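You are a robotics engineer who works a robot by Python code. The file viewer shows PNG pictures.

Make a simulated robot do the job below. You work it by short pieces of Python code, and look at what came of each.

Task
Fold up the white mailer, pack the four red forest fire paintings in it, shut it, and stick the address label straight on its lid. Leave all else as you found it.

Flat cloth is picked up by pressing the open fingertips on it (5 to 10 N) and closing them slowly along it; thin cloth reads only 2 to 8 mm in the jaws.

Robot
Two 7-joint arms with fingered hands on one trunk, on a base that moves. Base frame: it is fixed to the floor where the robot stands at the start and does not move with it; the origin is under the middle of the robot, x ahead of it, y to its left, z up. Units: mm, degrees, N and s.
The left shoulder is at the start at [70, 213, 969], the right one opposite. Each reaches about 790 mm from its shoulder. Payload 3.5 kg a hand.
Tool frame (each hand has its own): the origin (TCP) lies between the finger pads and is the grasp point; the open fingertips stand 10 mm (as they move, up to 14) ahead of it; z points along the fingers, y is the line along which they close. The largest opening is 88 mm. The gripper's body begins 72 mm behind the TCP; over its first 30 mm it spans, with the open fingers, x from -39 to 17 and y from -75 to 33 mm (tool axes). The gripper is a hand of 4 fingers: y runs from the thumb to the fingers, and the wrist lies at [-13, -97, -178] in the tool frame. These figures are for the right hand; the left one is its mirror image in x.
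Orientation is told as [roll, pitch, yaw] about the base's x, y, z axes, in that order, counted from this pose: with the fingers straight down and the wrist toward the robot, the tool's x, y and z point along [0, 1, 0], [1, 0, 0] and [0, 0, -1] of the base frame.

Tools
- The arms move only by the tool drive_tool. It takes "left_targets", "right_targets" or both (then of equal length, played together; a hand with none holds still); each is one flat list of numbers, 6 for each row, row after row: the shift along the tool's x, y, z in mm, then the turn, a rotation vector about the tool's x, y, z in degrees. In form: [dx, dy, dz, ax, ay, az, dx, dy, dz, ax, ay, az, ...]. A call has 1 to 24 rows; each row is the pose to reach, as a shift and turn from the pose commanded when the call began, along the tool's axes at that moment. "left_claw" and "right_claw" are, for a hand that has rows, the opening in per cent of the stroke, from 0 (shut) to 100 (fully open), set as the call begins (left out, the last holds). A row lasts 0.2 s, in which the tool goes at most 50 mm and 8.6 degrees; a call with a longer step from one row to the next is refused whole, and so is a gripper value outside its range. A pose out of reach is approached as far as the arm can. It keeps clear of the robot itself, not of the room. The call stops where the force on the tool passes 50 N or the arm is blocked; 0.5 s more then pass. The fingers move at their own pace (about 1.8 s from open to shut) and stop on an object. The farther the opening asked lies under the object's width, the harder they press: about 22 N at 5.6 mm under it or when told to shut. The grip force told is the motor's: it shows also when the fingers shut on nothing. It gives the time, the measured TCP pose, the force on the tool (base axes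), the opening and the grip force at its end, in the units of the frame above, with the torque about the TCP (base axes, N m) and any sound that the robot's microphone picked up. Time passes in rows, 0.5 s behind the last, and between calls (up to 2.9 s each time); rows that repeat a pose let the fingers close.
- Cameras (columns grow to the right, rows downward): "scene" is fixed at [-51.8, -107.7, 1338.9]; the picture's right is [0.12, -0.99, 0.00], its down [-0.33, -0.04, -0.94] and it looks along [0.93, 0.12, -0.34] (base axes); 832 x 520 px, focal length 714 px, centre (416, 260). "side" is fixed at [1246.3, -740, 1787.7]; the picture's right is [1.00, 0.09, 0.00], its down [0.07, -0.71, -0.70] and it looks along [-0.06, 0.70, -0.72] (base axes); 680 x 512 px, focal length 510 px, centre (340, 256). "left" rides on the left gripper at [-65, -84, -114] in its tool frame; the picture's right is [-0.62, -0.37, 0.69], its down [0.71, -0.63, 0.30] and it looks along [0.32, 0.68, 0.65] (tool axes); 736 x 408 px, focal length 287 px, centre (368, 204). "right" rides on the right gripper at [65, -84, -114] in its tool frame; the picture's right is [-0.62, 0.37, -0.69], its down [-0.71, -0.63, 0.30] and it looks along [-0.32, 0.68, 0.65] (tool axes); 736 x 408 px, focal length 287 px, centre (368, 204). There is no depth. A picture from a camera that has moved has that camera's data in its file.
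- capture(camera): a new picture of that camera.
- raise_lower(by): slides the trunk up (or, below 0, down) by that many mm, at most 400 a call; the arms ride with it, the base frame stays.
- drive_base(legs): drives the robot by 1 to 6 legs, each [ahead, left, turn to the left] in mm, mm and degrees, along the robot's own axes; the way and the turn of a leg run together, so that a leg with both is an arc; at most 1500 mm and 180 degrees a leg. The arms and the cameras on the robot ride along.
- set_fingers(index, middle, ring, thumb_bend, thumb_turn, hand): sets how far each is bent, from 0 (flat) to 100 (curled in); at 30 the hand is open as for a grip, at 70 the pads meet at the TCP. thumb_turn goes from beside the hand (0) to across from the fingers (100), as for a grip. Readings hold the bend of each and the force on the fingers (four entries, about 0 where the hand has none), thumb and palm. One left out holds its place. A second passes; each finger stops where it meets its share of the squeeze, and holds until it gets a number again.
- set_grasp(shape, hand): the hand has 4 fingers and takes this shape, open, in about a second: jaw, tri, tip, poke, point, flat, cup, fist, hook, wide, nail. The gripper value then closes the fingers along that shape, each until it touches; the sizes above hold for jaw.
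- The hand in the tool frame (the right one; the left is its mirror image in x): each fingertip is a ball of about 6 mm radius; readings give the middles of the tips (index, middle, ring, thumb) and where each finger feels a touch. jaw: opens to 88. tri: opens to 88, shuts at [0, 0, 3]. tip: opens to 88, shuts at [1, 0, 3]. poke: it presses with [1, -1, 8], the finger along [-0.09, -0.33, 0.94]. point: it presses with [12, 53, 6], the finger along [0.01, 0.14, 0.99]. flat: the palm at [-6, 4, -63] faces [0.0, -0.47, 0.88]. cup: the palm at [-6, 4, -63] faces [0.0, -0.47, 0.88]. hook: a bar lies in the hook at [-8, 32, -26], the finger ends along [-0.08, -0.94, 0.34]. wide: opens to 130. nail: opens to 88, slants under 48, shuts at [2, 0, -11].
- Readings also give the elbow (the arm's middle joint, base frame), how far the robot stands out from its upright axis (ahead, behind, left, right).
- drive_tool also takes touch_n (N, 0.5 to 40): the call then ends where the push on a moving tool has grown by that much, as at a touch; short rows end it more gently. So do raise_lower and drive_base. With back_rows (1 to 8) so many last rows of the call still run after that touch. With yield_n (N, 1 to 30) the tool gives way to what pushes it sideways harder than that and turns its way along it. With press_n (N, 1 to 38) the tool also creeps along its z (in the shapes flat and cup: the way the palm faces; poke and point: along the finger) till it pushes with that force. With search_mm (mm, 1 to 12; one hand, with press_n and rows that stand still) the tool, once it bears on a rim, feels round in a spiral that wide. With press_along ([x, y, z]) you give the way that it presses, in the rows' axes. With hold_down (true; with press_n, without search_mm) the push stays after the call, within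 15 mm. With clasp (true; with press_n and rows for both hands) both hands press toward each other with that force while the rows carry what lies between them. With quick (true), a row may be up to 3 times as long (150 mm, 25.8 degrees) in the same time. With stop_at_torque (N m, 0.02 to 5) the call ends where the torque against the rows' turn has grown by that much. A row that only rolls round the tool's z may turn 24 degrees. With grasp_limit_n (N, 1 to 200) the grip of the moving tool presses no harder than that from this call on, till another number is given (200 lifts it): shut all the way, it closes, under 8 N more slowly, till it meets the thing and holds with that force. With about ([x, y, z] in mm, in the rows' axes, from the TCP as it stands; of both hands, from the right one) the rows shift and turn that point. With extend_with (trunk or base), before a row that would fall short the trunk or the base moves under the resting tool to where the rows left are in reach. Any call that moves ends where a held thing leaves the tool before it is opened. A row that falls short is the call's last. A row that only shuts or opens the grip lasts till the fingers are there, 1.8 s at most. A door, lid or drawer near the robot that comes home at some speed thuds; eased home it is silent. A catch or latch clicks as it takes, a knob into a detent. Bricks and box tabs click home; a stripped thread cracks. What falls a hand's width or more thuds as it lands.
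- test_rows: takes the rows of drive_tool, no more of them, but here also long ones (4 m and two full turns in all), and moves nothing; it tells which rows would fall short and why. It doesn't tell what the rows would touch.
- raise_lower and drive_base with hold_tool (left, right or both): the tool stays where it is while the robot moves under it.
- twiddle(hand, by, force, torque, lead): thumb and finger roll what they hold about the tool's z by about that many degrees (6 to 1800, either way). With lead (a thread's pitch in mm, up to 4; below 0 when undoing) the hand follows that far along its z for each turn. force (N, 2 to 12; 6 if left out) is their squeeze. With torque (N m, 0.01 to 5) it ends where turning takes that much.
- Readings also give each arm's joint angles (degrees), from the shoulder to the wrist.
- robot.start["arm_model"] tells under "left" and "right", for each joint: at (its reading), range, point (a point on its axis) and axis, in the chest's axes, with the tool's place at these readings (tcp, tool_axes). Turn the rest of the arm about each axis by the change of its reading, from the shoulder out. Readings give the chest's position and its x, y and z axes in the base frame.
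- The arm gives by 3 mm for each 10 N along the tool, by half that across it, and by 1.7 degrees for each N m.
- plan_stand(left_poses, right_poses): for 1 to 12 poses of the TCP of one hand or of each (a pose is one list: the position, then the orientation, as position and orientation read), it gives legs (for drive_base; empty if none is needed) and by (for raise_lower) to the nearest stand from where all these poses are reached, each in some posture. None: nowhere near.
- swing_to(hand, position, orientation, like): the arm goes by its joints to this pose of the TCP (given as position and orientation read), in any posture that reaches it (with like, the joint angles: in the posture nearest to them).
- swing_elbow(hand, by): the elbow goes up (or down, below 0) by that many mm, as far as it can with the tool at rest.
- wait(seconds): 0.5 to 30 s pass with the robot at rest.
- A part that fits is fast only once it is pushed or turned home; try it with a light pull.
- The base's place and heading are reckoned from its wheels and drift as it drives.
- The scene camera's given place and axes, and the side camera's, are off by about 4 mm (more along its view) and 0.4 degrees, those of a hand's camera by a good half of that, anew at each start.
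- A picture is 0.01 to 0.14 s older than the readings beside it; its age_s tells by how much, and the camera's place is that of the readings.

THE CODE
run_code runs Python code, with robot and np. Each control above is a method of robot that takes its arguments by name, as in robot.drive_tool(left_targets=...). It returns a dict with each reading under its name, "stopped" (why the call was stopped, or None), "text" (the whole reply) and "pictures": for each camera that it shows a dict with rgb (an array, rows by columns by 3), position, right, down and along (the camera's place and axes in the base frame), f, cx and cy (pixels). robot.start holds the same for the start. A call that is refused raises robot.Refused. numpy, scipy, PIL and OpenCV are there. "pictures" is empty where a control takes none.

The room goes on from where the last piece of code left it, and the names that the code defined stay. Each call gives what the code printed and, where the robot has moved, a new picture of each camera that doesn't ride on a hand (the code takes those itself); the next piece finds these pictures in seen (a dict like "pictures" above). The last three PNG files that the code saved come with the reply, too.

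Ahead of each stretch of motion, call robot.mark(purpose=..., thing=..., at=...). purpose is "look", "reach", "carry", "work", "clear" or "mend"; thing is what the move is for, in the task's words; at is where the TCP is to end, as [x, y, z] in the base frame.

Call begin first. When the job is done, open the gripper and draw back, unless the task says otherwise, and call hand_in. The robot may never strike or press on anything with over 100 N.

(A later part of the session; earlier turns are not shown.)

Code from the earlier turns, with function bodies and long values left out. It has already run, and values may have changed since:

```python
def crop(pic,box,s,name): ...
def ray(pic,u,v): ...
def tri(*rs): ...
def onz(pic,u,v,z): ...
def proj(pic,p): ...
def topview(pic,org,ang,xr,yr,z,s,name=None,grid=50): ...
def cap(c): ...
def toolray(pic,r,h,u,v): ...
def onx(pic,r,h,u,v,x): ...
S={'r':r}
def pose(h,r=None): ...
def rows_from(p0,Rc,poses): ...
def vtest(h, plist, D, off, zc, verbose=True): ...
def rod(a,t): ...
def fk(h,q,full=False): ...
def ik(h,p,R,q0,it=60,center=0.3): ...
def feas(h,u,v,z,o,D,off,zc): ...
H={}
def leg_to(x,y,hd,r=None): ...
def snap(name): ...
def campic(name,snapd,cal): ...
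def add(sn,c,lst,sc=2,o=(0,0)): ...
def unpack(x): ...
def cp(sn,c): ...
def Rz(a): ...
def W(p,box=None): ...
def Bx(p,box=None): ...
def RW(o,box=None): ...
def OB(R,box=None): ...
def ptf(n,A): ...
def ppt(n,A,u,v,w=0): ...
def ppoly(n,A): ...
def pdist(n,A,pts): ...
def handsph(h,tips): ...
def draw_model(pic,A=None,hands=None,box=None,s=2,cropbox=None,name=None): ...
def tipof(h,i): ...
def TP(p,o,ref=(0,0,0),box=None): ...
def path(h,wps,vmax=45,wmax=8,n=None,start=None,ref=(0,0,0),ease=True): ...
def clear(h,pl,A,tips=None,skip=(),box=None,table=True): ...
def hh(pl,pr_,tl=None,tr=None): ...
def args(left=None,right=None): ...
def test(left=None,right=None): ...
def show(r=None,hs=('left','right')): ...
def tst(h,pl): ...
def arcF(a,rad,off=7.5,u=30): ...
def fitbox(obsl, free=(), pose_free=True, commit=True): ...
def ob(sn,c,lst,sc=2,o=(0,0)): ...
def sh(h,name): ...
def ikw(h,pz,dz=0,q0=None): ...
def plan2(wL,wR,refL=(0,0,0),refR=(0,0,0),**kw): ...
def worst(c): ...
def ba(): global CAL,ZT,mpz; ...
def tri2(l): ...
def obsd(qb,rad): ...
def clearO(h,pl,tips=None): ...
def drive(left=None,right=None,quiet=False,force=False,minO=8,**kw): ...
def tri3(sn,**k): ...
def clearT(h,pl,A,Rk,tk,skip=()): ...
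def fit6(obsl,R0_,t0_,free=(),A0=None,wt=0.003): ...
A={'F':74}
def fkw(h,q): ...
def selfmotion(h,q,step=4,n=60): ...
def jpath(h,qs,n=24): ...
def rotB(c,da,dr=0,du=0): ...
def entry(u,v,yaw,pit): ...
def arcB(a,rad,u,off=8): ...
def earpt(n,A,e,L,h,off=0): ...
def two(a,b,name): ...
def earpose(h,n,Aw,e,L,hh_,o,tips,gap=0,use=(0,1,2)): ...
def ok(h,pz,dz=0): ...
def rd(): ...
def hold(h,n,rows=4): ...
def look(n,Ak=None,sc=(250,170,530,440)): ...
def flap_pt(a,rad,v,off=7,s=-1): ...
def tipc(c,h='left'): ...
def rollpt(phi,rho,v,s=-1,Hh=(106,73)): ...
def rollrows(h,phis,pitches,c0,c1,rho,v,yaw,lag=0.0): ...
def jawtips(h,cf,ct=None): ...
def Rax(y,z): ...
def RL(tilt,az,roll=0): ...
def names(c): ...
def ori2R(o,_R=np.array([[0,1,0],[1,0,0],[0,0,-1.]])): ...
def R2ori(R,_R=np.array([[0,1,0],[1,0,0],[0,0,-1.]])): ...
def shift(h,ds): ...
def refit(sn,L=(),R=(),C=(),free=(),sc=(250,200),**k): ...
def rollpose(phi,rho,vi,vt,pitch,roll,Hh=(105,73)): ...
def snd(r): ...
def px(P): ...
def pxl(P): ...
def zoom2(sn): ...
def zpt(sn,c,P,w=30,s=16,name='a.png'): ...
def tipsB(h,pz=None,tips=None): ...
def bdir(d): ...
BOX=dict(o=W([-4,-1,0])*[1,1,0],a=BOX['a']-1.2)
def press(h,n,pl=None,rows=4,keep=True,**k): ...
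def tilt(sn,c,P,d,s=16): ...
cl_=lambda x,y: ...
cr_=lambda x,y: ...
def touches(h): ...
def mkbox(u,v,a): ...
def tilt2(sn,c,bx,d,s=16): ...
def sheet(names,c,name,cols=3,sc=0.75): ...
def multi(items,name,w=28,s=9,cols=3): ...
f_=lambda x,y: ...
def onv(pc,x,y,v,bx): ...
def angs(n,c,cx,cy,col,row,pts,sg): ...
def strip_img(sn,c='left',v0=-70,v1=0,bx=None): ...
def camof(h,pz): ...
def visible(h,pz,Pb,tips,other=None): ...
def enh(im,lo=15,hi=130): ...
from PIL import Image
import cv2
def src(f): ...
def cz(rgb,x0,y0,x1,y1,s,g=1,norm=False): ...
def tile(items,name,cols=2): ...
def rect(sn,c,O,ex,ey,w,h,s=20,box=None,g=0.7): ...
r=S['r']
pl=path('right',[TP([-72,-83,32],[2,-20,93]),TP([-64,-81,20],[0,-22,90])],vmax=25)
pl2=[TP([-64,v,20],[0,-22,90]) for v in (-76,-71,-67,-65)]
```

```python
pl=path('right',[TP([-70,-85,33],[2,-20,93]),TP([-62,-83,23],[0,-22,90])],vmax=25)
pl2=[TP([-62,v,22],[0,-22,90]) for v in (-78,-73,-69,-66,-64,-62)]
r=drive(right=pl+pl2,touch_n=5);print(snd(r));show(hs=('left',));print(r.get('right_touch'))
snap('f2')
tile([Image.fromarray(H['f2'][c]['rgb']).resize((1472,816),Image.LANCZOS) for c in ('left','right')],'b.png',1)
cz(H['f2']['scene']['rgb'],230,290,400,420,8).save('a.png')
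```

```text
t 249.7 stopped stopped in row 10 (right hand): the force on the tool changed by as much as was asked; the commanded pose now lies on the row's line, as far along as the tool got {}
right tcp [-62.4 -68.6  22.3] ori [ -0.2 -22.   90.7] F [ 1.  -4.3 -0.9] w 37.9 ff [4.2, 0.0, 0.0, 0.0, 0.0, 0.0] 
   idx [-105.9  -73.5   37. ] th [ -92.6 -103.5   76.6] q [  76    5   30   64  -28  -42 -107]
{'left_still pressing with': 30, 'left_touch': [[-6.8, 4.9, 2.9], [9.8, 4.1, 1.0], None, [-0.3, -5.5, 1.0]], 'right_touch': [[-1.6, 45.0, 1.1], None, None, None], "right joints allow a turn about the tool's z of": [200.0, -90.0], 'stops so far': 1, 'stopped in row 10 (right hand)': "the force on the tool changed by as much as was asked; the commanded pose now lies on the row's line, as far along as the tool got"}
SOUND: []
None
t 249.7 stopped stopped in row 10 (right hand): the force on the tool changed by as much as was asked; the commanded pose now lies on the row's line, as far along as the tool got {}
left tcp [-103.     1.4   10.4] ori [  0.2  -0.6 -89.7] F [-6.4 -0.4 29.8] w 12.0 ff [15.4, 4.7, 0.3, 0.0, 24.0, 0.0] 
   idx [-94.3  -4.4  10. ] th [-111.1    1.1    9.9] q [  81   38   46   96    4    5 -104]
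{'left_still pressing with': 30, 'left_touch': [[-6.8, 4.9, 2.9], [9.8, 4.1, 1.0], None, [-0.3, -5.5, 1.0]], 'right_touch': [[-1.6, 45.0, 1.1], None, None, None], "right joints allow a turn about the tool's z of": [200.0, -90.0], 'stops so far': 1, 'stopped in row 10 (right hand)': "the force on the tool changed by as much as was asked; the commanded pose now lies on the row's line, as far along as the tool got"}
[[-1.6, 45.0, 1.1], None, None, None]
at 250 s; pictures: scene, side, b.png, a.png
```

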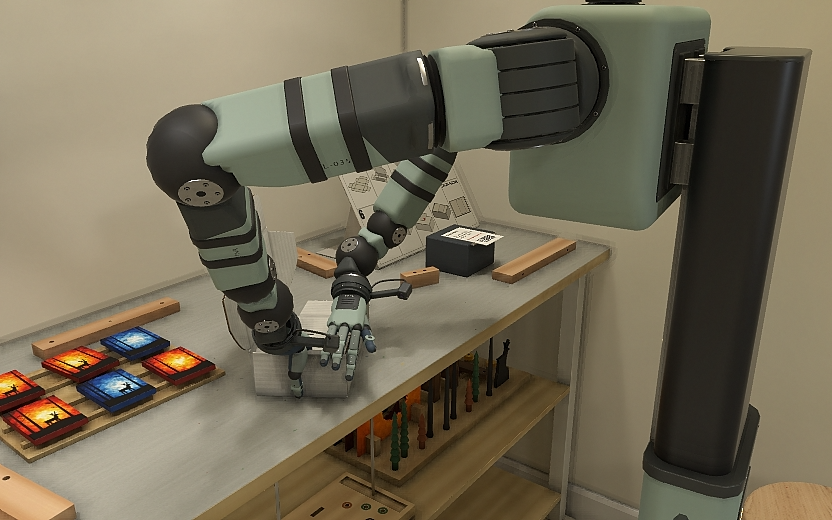

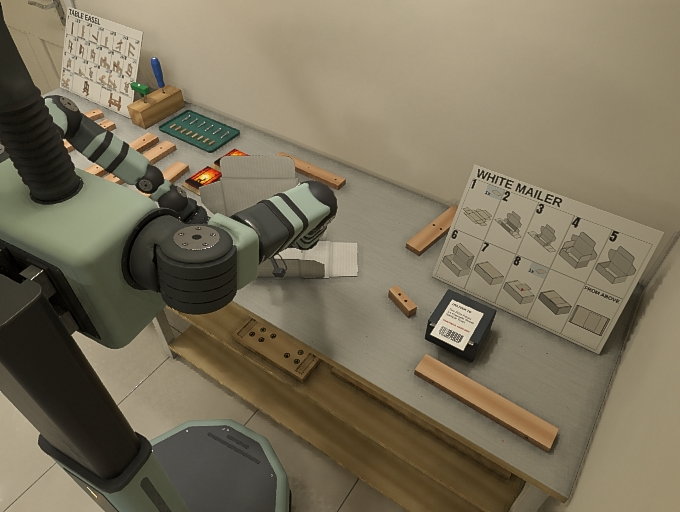

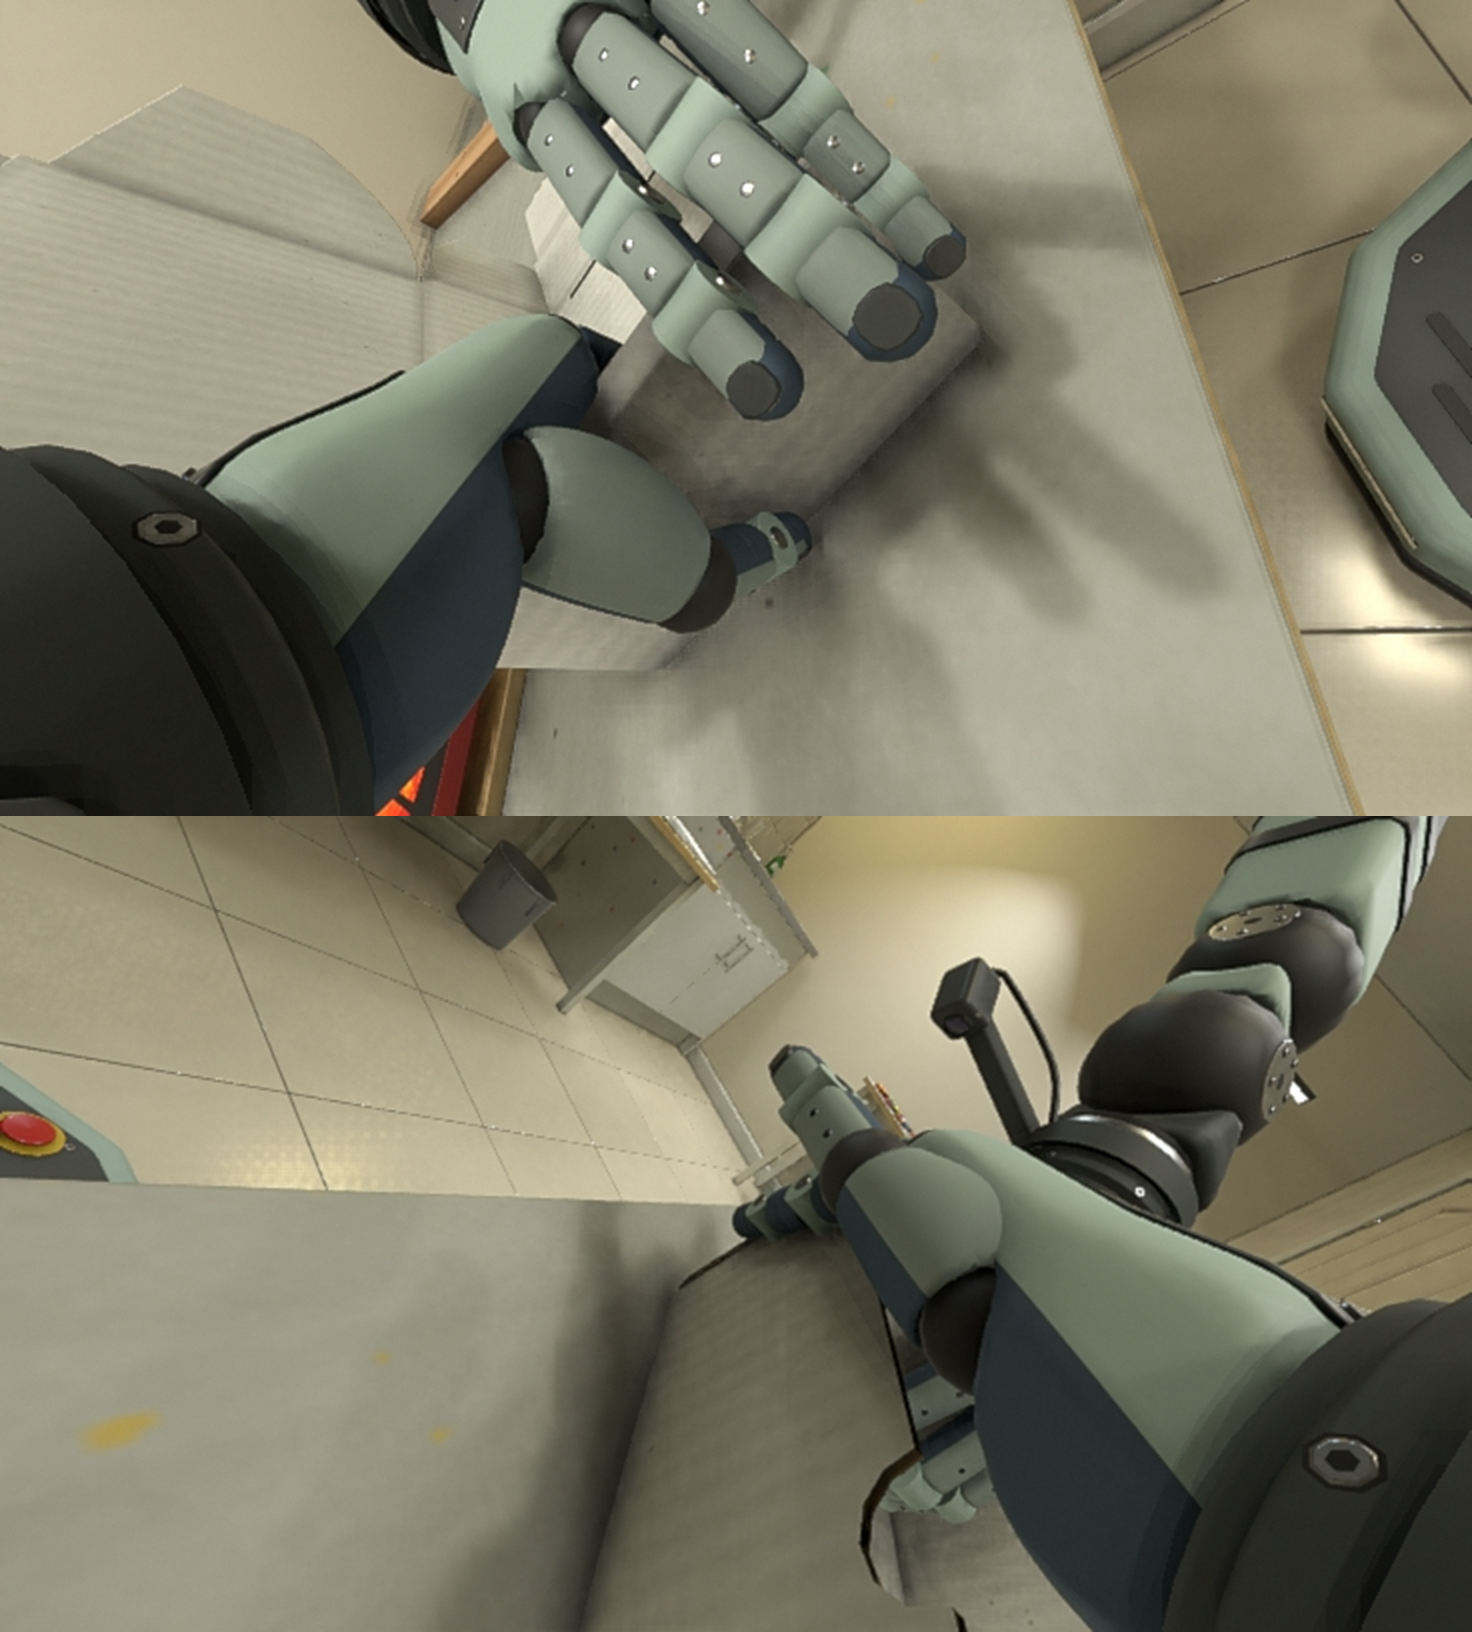

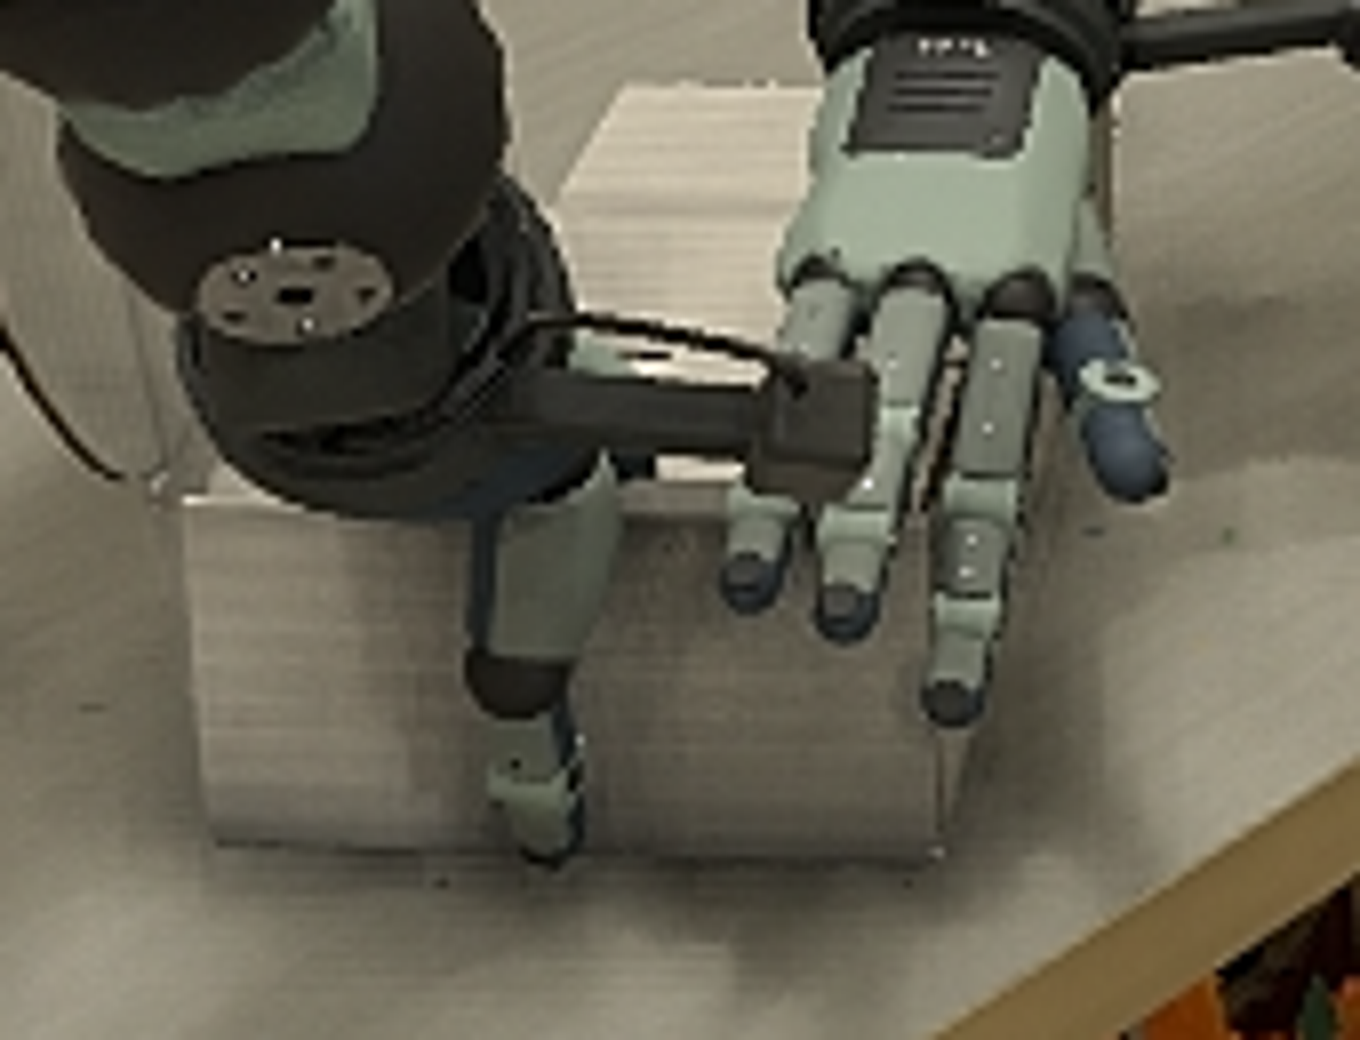

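```python
robot.mark(purpose='work',thing='white mailer: press the left wall down so that its tabs go in the slots',at=[round(float(x)) for x in W([-62,-69,14])])
r=press('right',34,rows=6,keep=True)
show(); print(snd(r)); print(r.get('right_touch'),r['right_fingertips'],r['right_bend'])
snap('f3')
tile([Image.fromarray(H['f3'][c]['rgb']).resize((1472,816),Image.LANCZOS) for c in ('left','right')],'b.png',1)
tile([cz(H[n]['scene']['rgb'],240,330,340,410,8) for n in ('f2','f3')],'a.png')
```

```text
t 251.4 stopped None {}
left tcp [-103.1    3.    10.3] ori [  0.3  -0.6 -89.6] F [-7.5  1.7 29.6] w 11.9 ff [19.9, 4.5, 0.3, 0.0, 23.7, 0.0] 
   idx [-96.   -3.2   9. ] th [-111.     2.8    8.9] q [  81   37   46   96    4    5 -103]
right tcp [-64.  -66.2  10.3] ori [ -1.5 -23.8  92.3] F [ 2.9 -4.4 29.3] w 36.9 ff [10.3, 13.3, 11.0, 0.0, 3.1, 0.1] 
   idx [-107.5  -73.4   27. ] th [ -91.8 -102.8   64.8] q [  71    4   32   56  -30  -47 -107]
{'left_mean force': [-6.87, 0.87, 28.71], 'left_still pressing with': 30, 'left_touch': [[-7.3, 4.6, 3.5], [9.0, 4.1, 1.2], None, [0.0, -4.2, 0.7]], 'right_mean force': [1.66, -3.39, 17.83], 'right_still pressing with': 34, 'right_touch': [[0.4, 45.5, -0.1], [-8.6, 58.1, -43.8], [-27.3, 58.5, -43.7], [1.9, -17.5, -73.8]], "right joints allow a turn about the tool's z of": [200.0, -80.0], 'stops so far': 1}
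SOUND: []
None
[[0.4, 45.5, -0.1], [-8.6, 58.1, -43.8], [-27.3, 58.5, -43.7], [1.9, -17.5, -73.8]] [[5.5, 46.7, 2.2], [-10.0, 94.4, -23.1], [-29.6, 86.7, -25.9], [34.4, 48.7, -39.0]] [32.0, 0.0, 0.0, 33.0, 5.0]
at 251 s; pictures: scene, side, b.png, a.png
```

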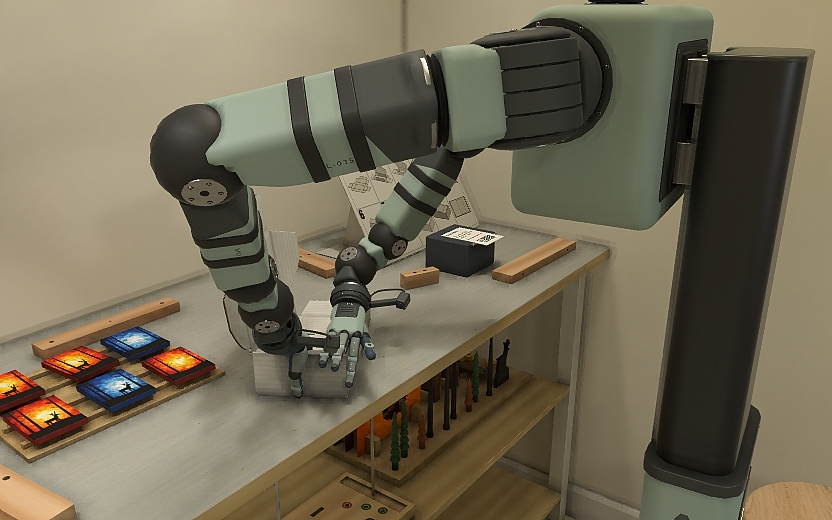

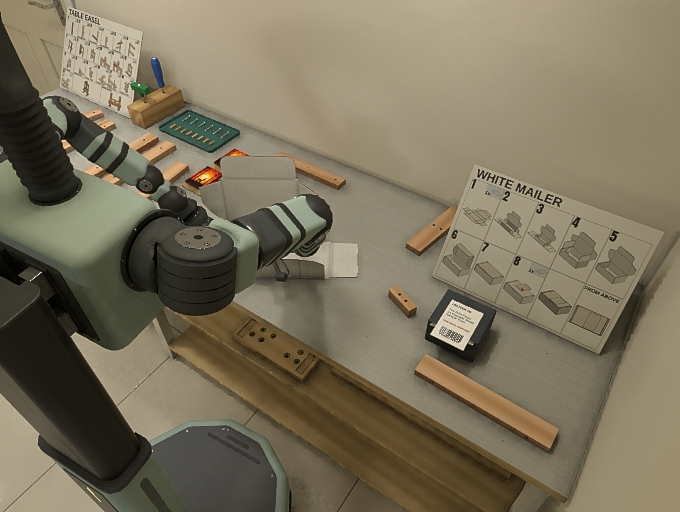

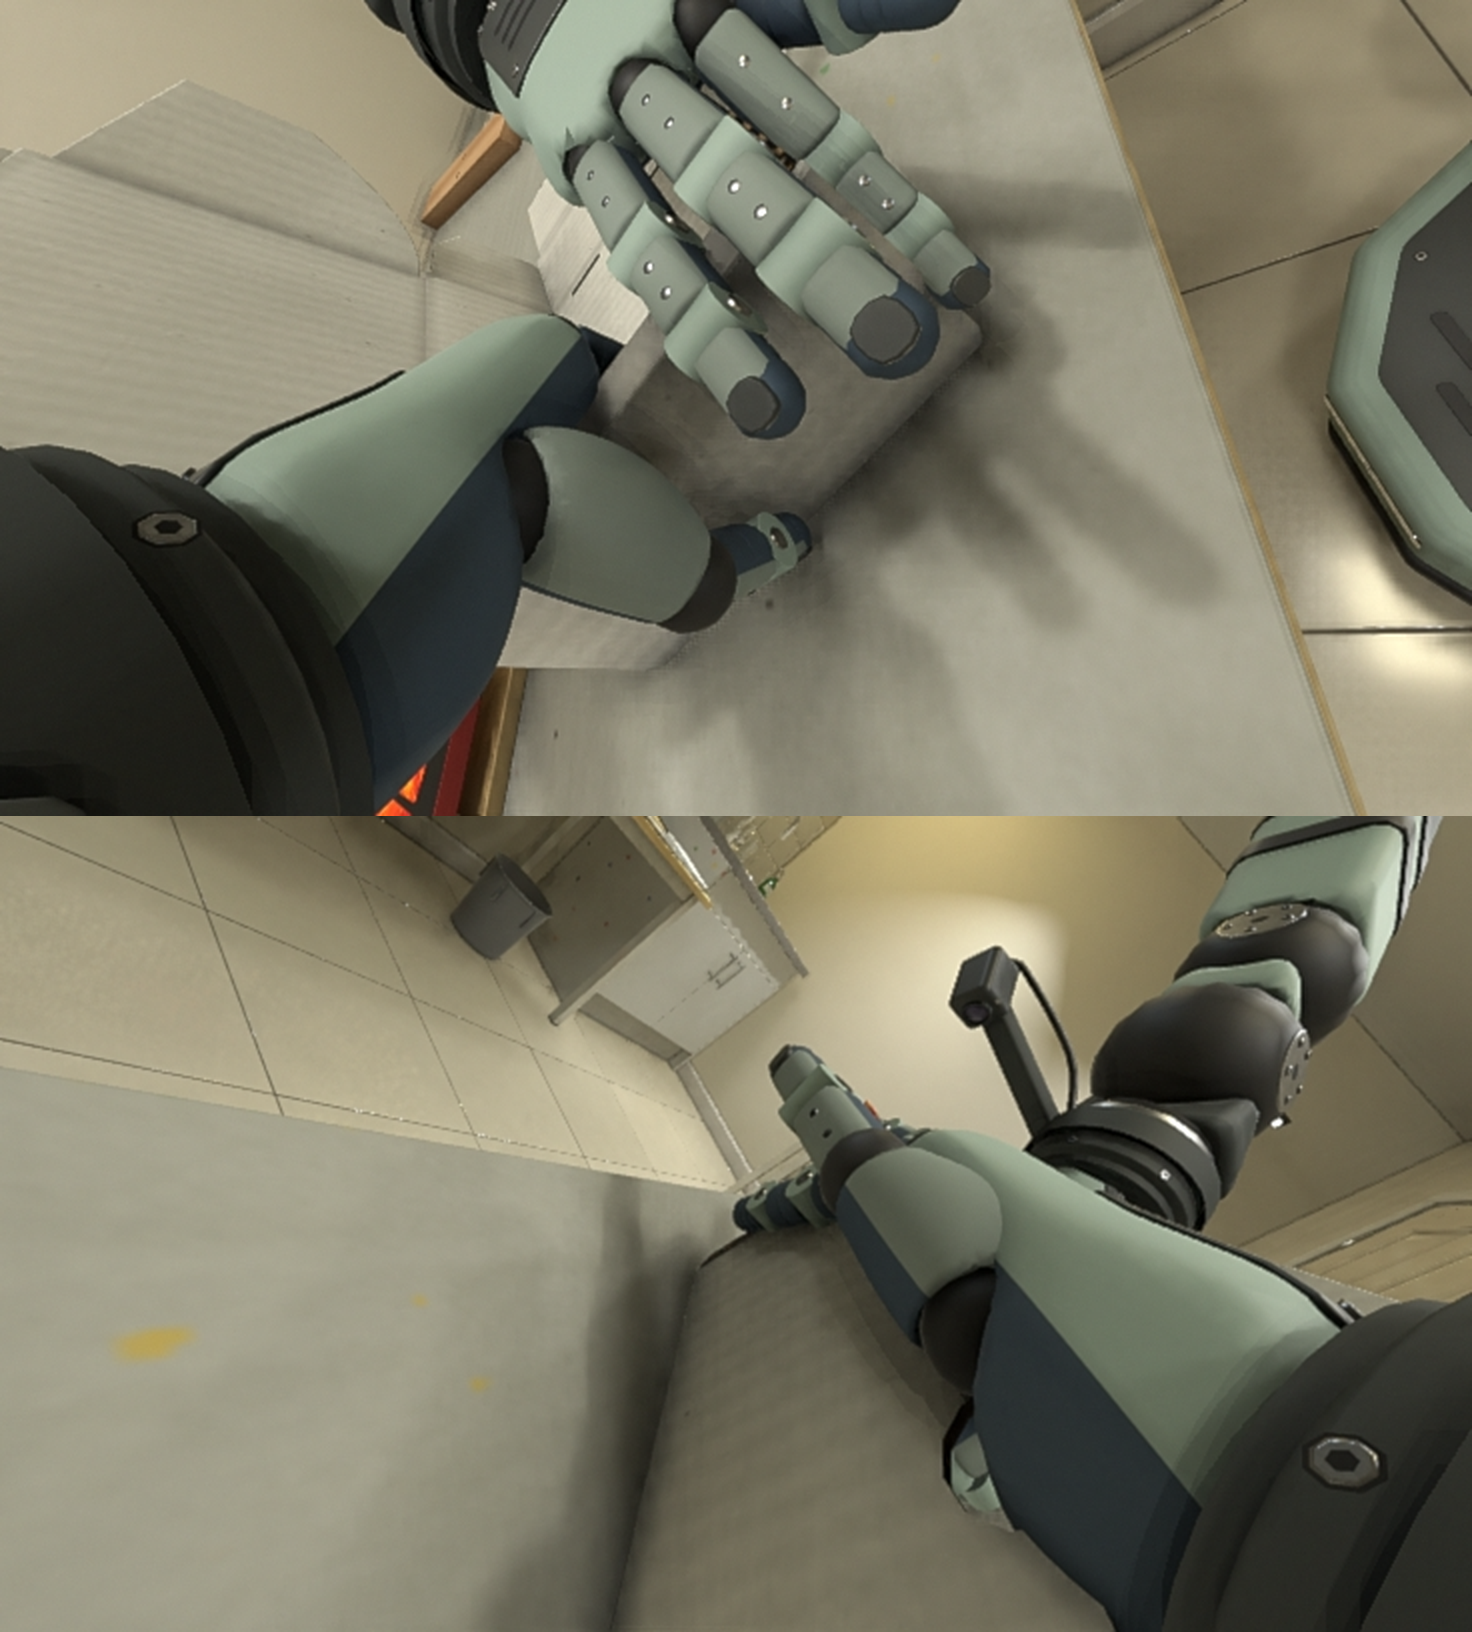

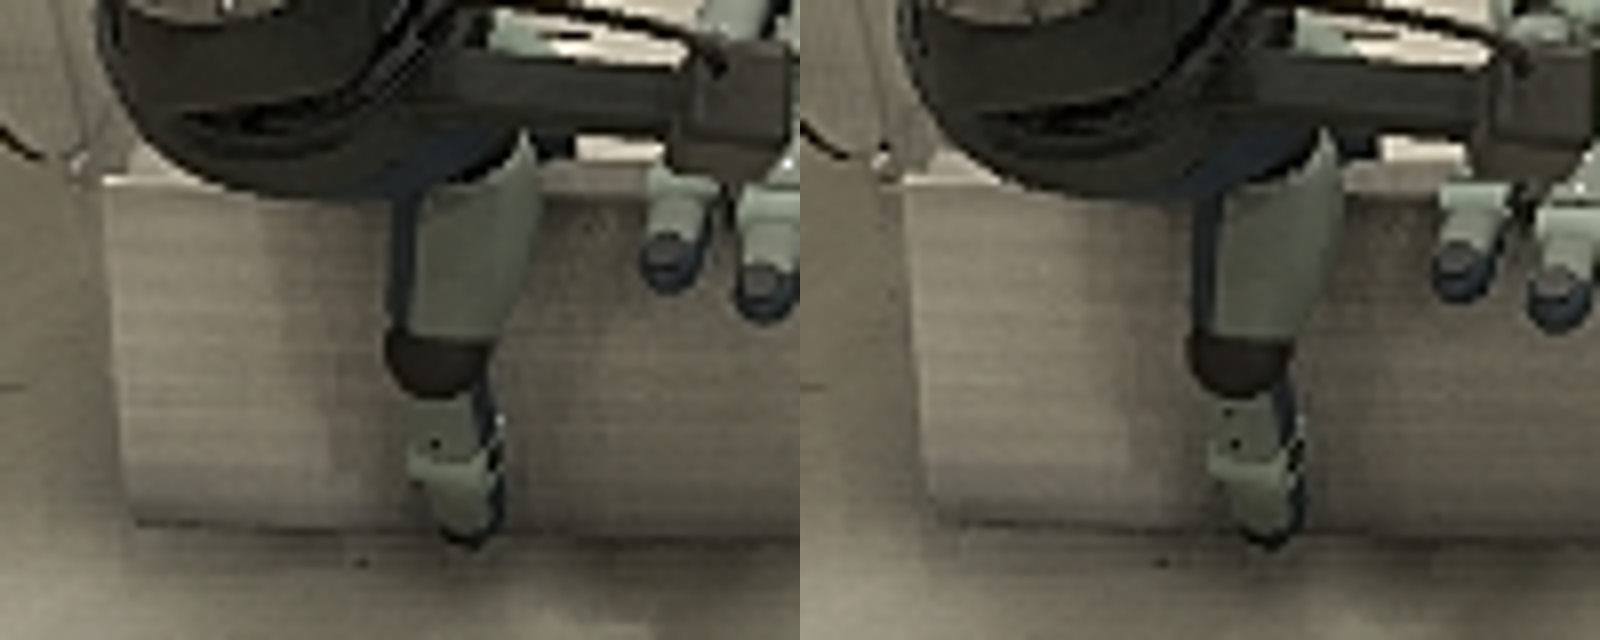

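```python
tile([cz(H[n]['left']['rgb'],285,105,385,225,6,0.7,True) for n in ('e20','e22','e23','f0','f2','f3')],'a.png',3)
for n in ('e20','e22','e23','f0','f2','f3'):print(n,Bx(H[n]['left']['position']).round(1))
```

```text
e20 [-172.1  -56.2  146.6]
e22 [-177.3  -59.9  137.5]
e23 [-177.   -57.4  136.2]
f0 [-189.7  -63.   134.8]
f2 [-187.8  -62.9  122.5]
f3 [-187.3  -62.4  122.4]
at 251 s; pictures: a.png
```

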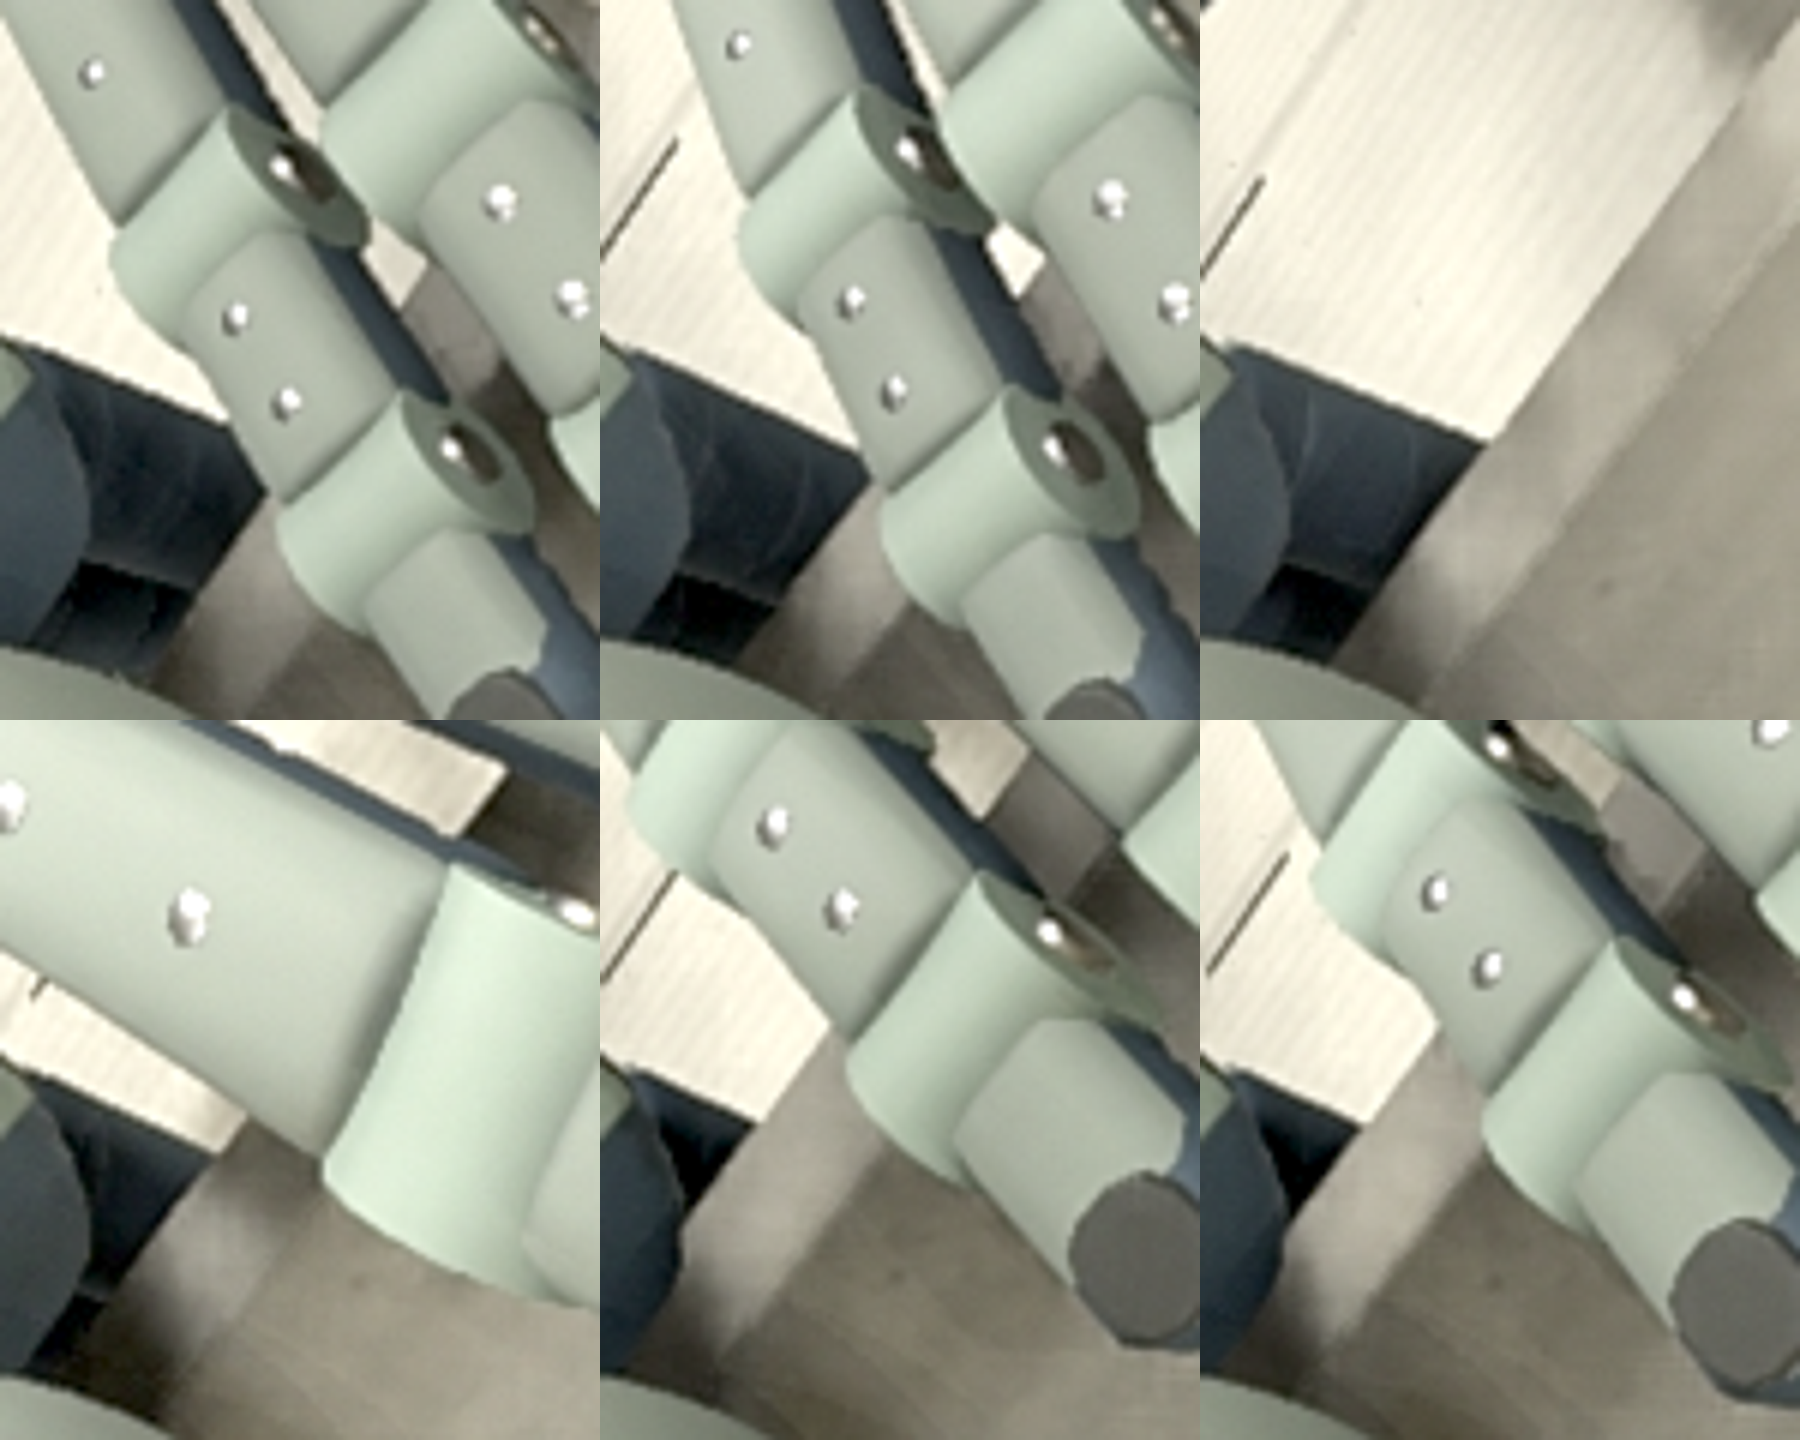

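```python
for n in H:
    r=H[n]['r']
    for h in ('left','right'):
        t=r.get(h+'_touch')
        if t and t[0] and t[3] and r[h+'_shape']=='jaw':
            print(n,h,r[h+'_width'],r[h+'_finger forces'],'tips',[x[1] for x in r[h+'_fingertips']],'touch',[None if x is None else x[1:] for x in t])
```

```text
b3 left 0.6 [11.2, 6.5, 1.8, 0.1, 20.1, 0.0] tips [4.4, 2.9, 1.7, -5.9] touch [[0.4, 2.2], [0.1, 2.3], [-1.9, -1.4], [-1.9, 2.3]]
b4 left 0.6 [12.2, 8.2, 1.6, 0.0, 21.3, 0.0] tips [4.4, 2.3, 1.7, -5.9] touch [[0.6, 1.9], [-0.5, 2.8], [-2.7, -1.3], [-3.3, 2.2]]
b5 left 0.1 [13.2, 5.4, 0.8, 0.1, 19.4, 0.1] tips [3.4, 2.1, 1.1, -7.0] touch [[0.9, 1.6], [-2.4, 1.7], [-4.2, -1.1], [-2.4, 1.8]]
b6 left 0.1 [12.2, 6.1, 1.8, 0.1, 19.9, 0.0] tips [2.1, 2.2, 2.2, -7.0] touch [[-1.0, 2.3], [-1.4, 2.8], [-3.1, -0.4], [-4.2, 1.5]]
d21 left 77.9 [0.7, 0.0, 0.0, 0.1, 1.6, 0.1] tips [50.1, 49.2, 49.5, -46.8] touch [[37.6, -13.6], None, None, [-45.4, 5.9]]
d23 left 76.2 [5.0, 0.0, 0.0, 0.1, 8.5, 0.0] tips [45.5, 49.2, 49.5, -49.0] touch [[40.2, 4.1], None, None, [-51.3, 5.1]]
e0 left 76.2 [5.0, 0.0, 0.0, 0.1, 8.5, 0.0] tips [45.5, 49.2, 49.5, -49.0] touch [[40.2, 4.1], None, None, [-51.3, 5.1]]
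e1 left 76.2 [6.7, 0.0, 0.1, 0.1, 9.3, 0.0] tips [43.2, 49.2, 49.5, -48.8] touch [[40.9, 4.4], None, None, [-51.8, 5.7]]
e9 left 16.0 [2.0, 1.4, 0.1, 0.1, 4.9, 0.0] tips [16.4, 16.9, 17.9, -4.1] touch [[10.8, 2.0], [12.3, 1.5], None, [0.2, 1.1]]
e10 left 15.7 [3.1, 1.1, 6.1, 0.0, 12.7, 1.9] tips [14.4, 14.5, 16.6, -4.1] touch [[19.8, -58.7], [10.1, 1.1], [20.8, -59.3], [-0.9, 1.4]]
e11 left 14.4 [8.6, 3.7, 9.5, 0.0, 24.9, 4.4] tips [11.9, 14.3, 16.4, -3.4] touch [[9.1, 1.1], [9.9, 1.1], [21.0, -59.6], [0.1, 0.6]]
e12 left 14.1 [9.2, 4.6, 1.3, 0.0, 20.1, 0.0] tips [12.3, 14.4, 15.4, -2.6] touch [[9.0, 1.0], [10.3, 2.1], [10.3, -0.8], [-0.6, 0.1]]
e13 left 14.2 [8.8, 4.4, 1.2, 0.0, 19.7, 0.0] tips [12.3, 14.4, 15.4, -2.6] touch [[9.0, 0.9], [9.9, 2.0], [9.8, -0.6], [-0.3, 1.5]]
e14 left 14.4 [8.8, 4.6, 1.3, 0.0, 19.7, 0.1] tips [12.3, 14.4, 15.4, -2.6] touch [[7.8, 1.1], [10.3, 2.0], [10.9, -0.3], [0.3, 0.6]]
e15 left 14.3 [8.9, 4.6, 1.5, 0.0, 19.2, 0.0] tips [12.3, 14.4, 15.4, -2.6] touch [[9.0, 2.3], [10.1, 1.9], [10.7, 0.1], [-0.7, -0.2]]
e17 left 11.9 [9.5, 4.8, 3.1, 0.0, 17.4, 0.0] tips [14.7, 16.0, 16.9, -0.7] touch [[12.1, 2.8], [12.0, 3.2], [12.7, 1.4], [1.9, 0.9]]
e18 left 10.6 [12.7, 4.1, 1.7, 0.1, 17.0, 0.0] tips [15.4, 16.0, 13.7, -0.7] touch [[12.8, 3.4], [11.7, 3.3], [9.7, -0.3], [3.1, 0.9]]
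e19 left 10.6 [12.6, 4.2, 1.8, 0.1, 17.6, 0.0] tips [15.4, 14.6, 13.7, -0.8] touch [[13.0, 3.4], [12.2, 3.1], [10.1, 0.0], [3.2, 0.7]]
e21 left 6.4 [6.2, 3.4, 0.8, 0.0, 11.8, 0.0] tips [11.8, 12.0, 12.5, -5.1] touch [[8.1, 3.2], [8.5, 3.1], [7.2, 0.1], [-1.1, 2.3]]
e22 left 5.4 [11.3, 5.9, 2.2, 0.1, 20.3, 0.1] tips [10.3, 11.0, 12.5, -5.1] touch [[8.7, 3.0], [7.7, 3.6], [7.8, -0.5], [-1.4, 1.7]]
e23 left 4.8 [15.1, 5.6, 1.6, 0.0, 22.2, 0.0] tips [10.4, 11.0, 11.4, -4.1] touch [[7.5, 2.6], [6.1, 2.6], [5.6, -1.1], [-0.9, 2.1]]
e24 left 27.1 [0.6, 0.1, 0.0, 0.0, 0.4, 0.1] tips [18.7, 19.2, 20.5, -20.6] touch [[14.4, 4.8], None, None, [-14.4, 1.8]]
e25 left 27.1 [0.4, 0.3, 0.1, 0.1, 0.8, 0.0] tips [20.1, 19.2, 20.5, -19.7] touch [[14.6, 4.1], None, None, [-14.2, 2.2]]
e26 left 13.0 [10.3, 4.7, 1.1, 0.1, 15.9, 0.0] tips [9.5, 10.9, 11.9, -6.9] touch [[6.8, 1.8], [7.1, 2.3], [5.0, -1.5], [-2.8, 0.0]]
f0 left 13.0 [10.3, 4.7, 1.1, 0.1, 15.9, 0.0] tips [9.5, 10.9, 11.9, -6.9] touch [[6.8, 1.8], [7.1, 2.3], [5.0, -1.5], [-2.8, 0.0]]
f1 left 12.7 [10.9, 5.5, 0.5, 0.0, 23.6, 0.0] tips [7.9, 8.5, 8.6, -8.1] touch [[4.8, 1.9], [4.7, 1.2], [4.2, -0.5], [-3.9, 1.4]]
f2 left 12.0 [15.4, 4.7, 0.3, 0.0, 24.0, 0.0] tips [8.6, 8.5, 8.6, -8.1] touch [[4.9, 2.9], [4.1, 1.0], None, [-5.5, 1.0]]
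f3 left 11.9 [19.9, 4.5, 0.3, 0.0, 23.7, 0.0] tips [7.0, 8.5, 8.6, -7.9] touch [[4.6, 3.5], [4.1, 1.2], None, [-4.2, 0.7]]
at 251 s; pictures: none, as the robot has not moved
```

```python
print(S['r']['text'][-900:])
A.update(tl=75,il=105,F=88)
draw_model(cp('f3','scene'),A,s=8,cropbox=(205,290,375,420),name='a.png')
two(draw_model(cp('f3','left'),A,s=2),draw_model(cp('f3','right'),A,s=2),'b.png')
draw_model(cp('f3','side'),A,s=7,cropbox=(185,145,375,295),name='c.png')
```

```text
ght_mean force: [1.66, -3.39, 17.83]
right_still pressing with: 34
right_torque: [0.27, 0.64, 0.69]
right_width: 36.9
right_gripper_force: 18.7
right_shape: fingers
right_bend: [32.0, 0.0, 0.0, 33.0, 5.0]
right_finger forces: [10.3, 13.3, 11.0, 0.0, 3.1, 0.1]
right_fingertips: [[5.5, 46.7, 2.2], [-10.0, 94.4, -23.1], [-29.6, 86.7, -25.9], [34.4, 48.7, -39.0]]
right_touch: [[0.4, 45.5, -0.1], [-8.6, 58.1, -43.8], [-27.3, 58.5, -43.7], [1.9, -17.5, -73.8]]
right_joint angles: [71.3, 4.4, 31.9, 56.1, -29.7, -46.7, -107.3]
right_elbow: [1126.3, -58.5, 1154.1]
right joints allow a turn about the tool's z of: [200.0, -80.0]
trunk travel left (down, up): [-834.0, 6.0]
robot x, y, heading: [775.2, -269.0, 64.0]
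stands out: [516.0, 265.0, 453.0, 292.0]
chest position: [778.2, -274.6, 1272.0]
chest axes: [[0.4397, 0.8981, 0.0032], [-0.8981, 0.4397, 0.0002], [-0.0013, -0.0029, 1.0]]
stops so far: 1
at 251 s; pictures: a.png, b.png, c.png
```

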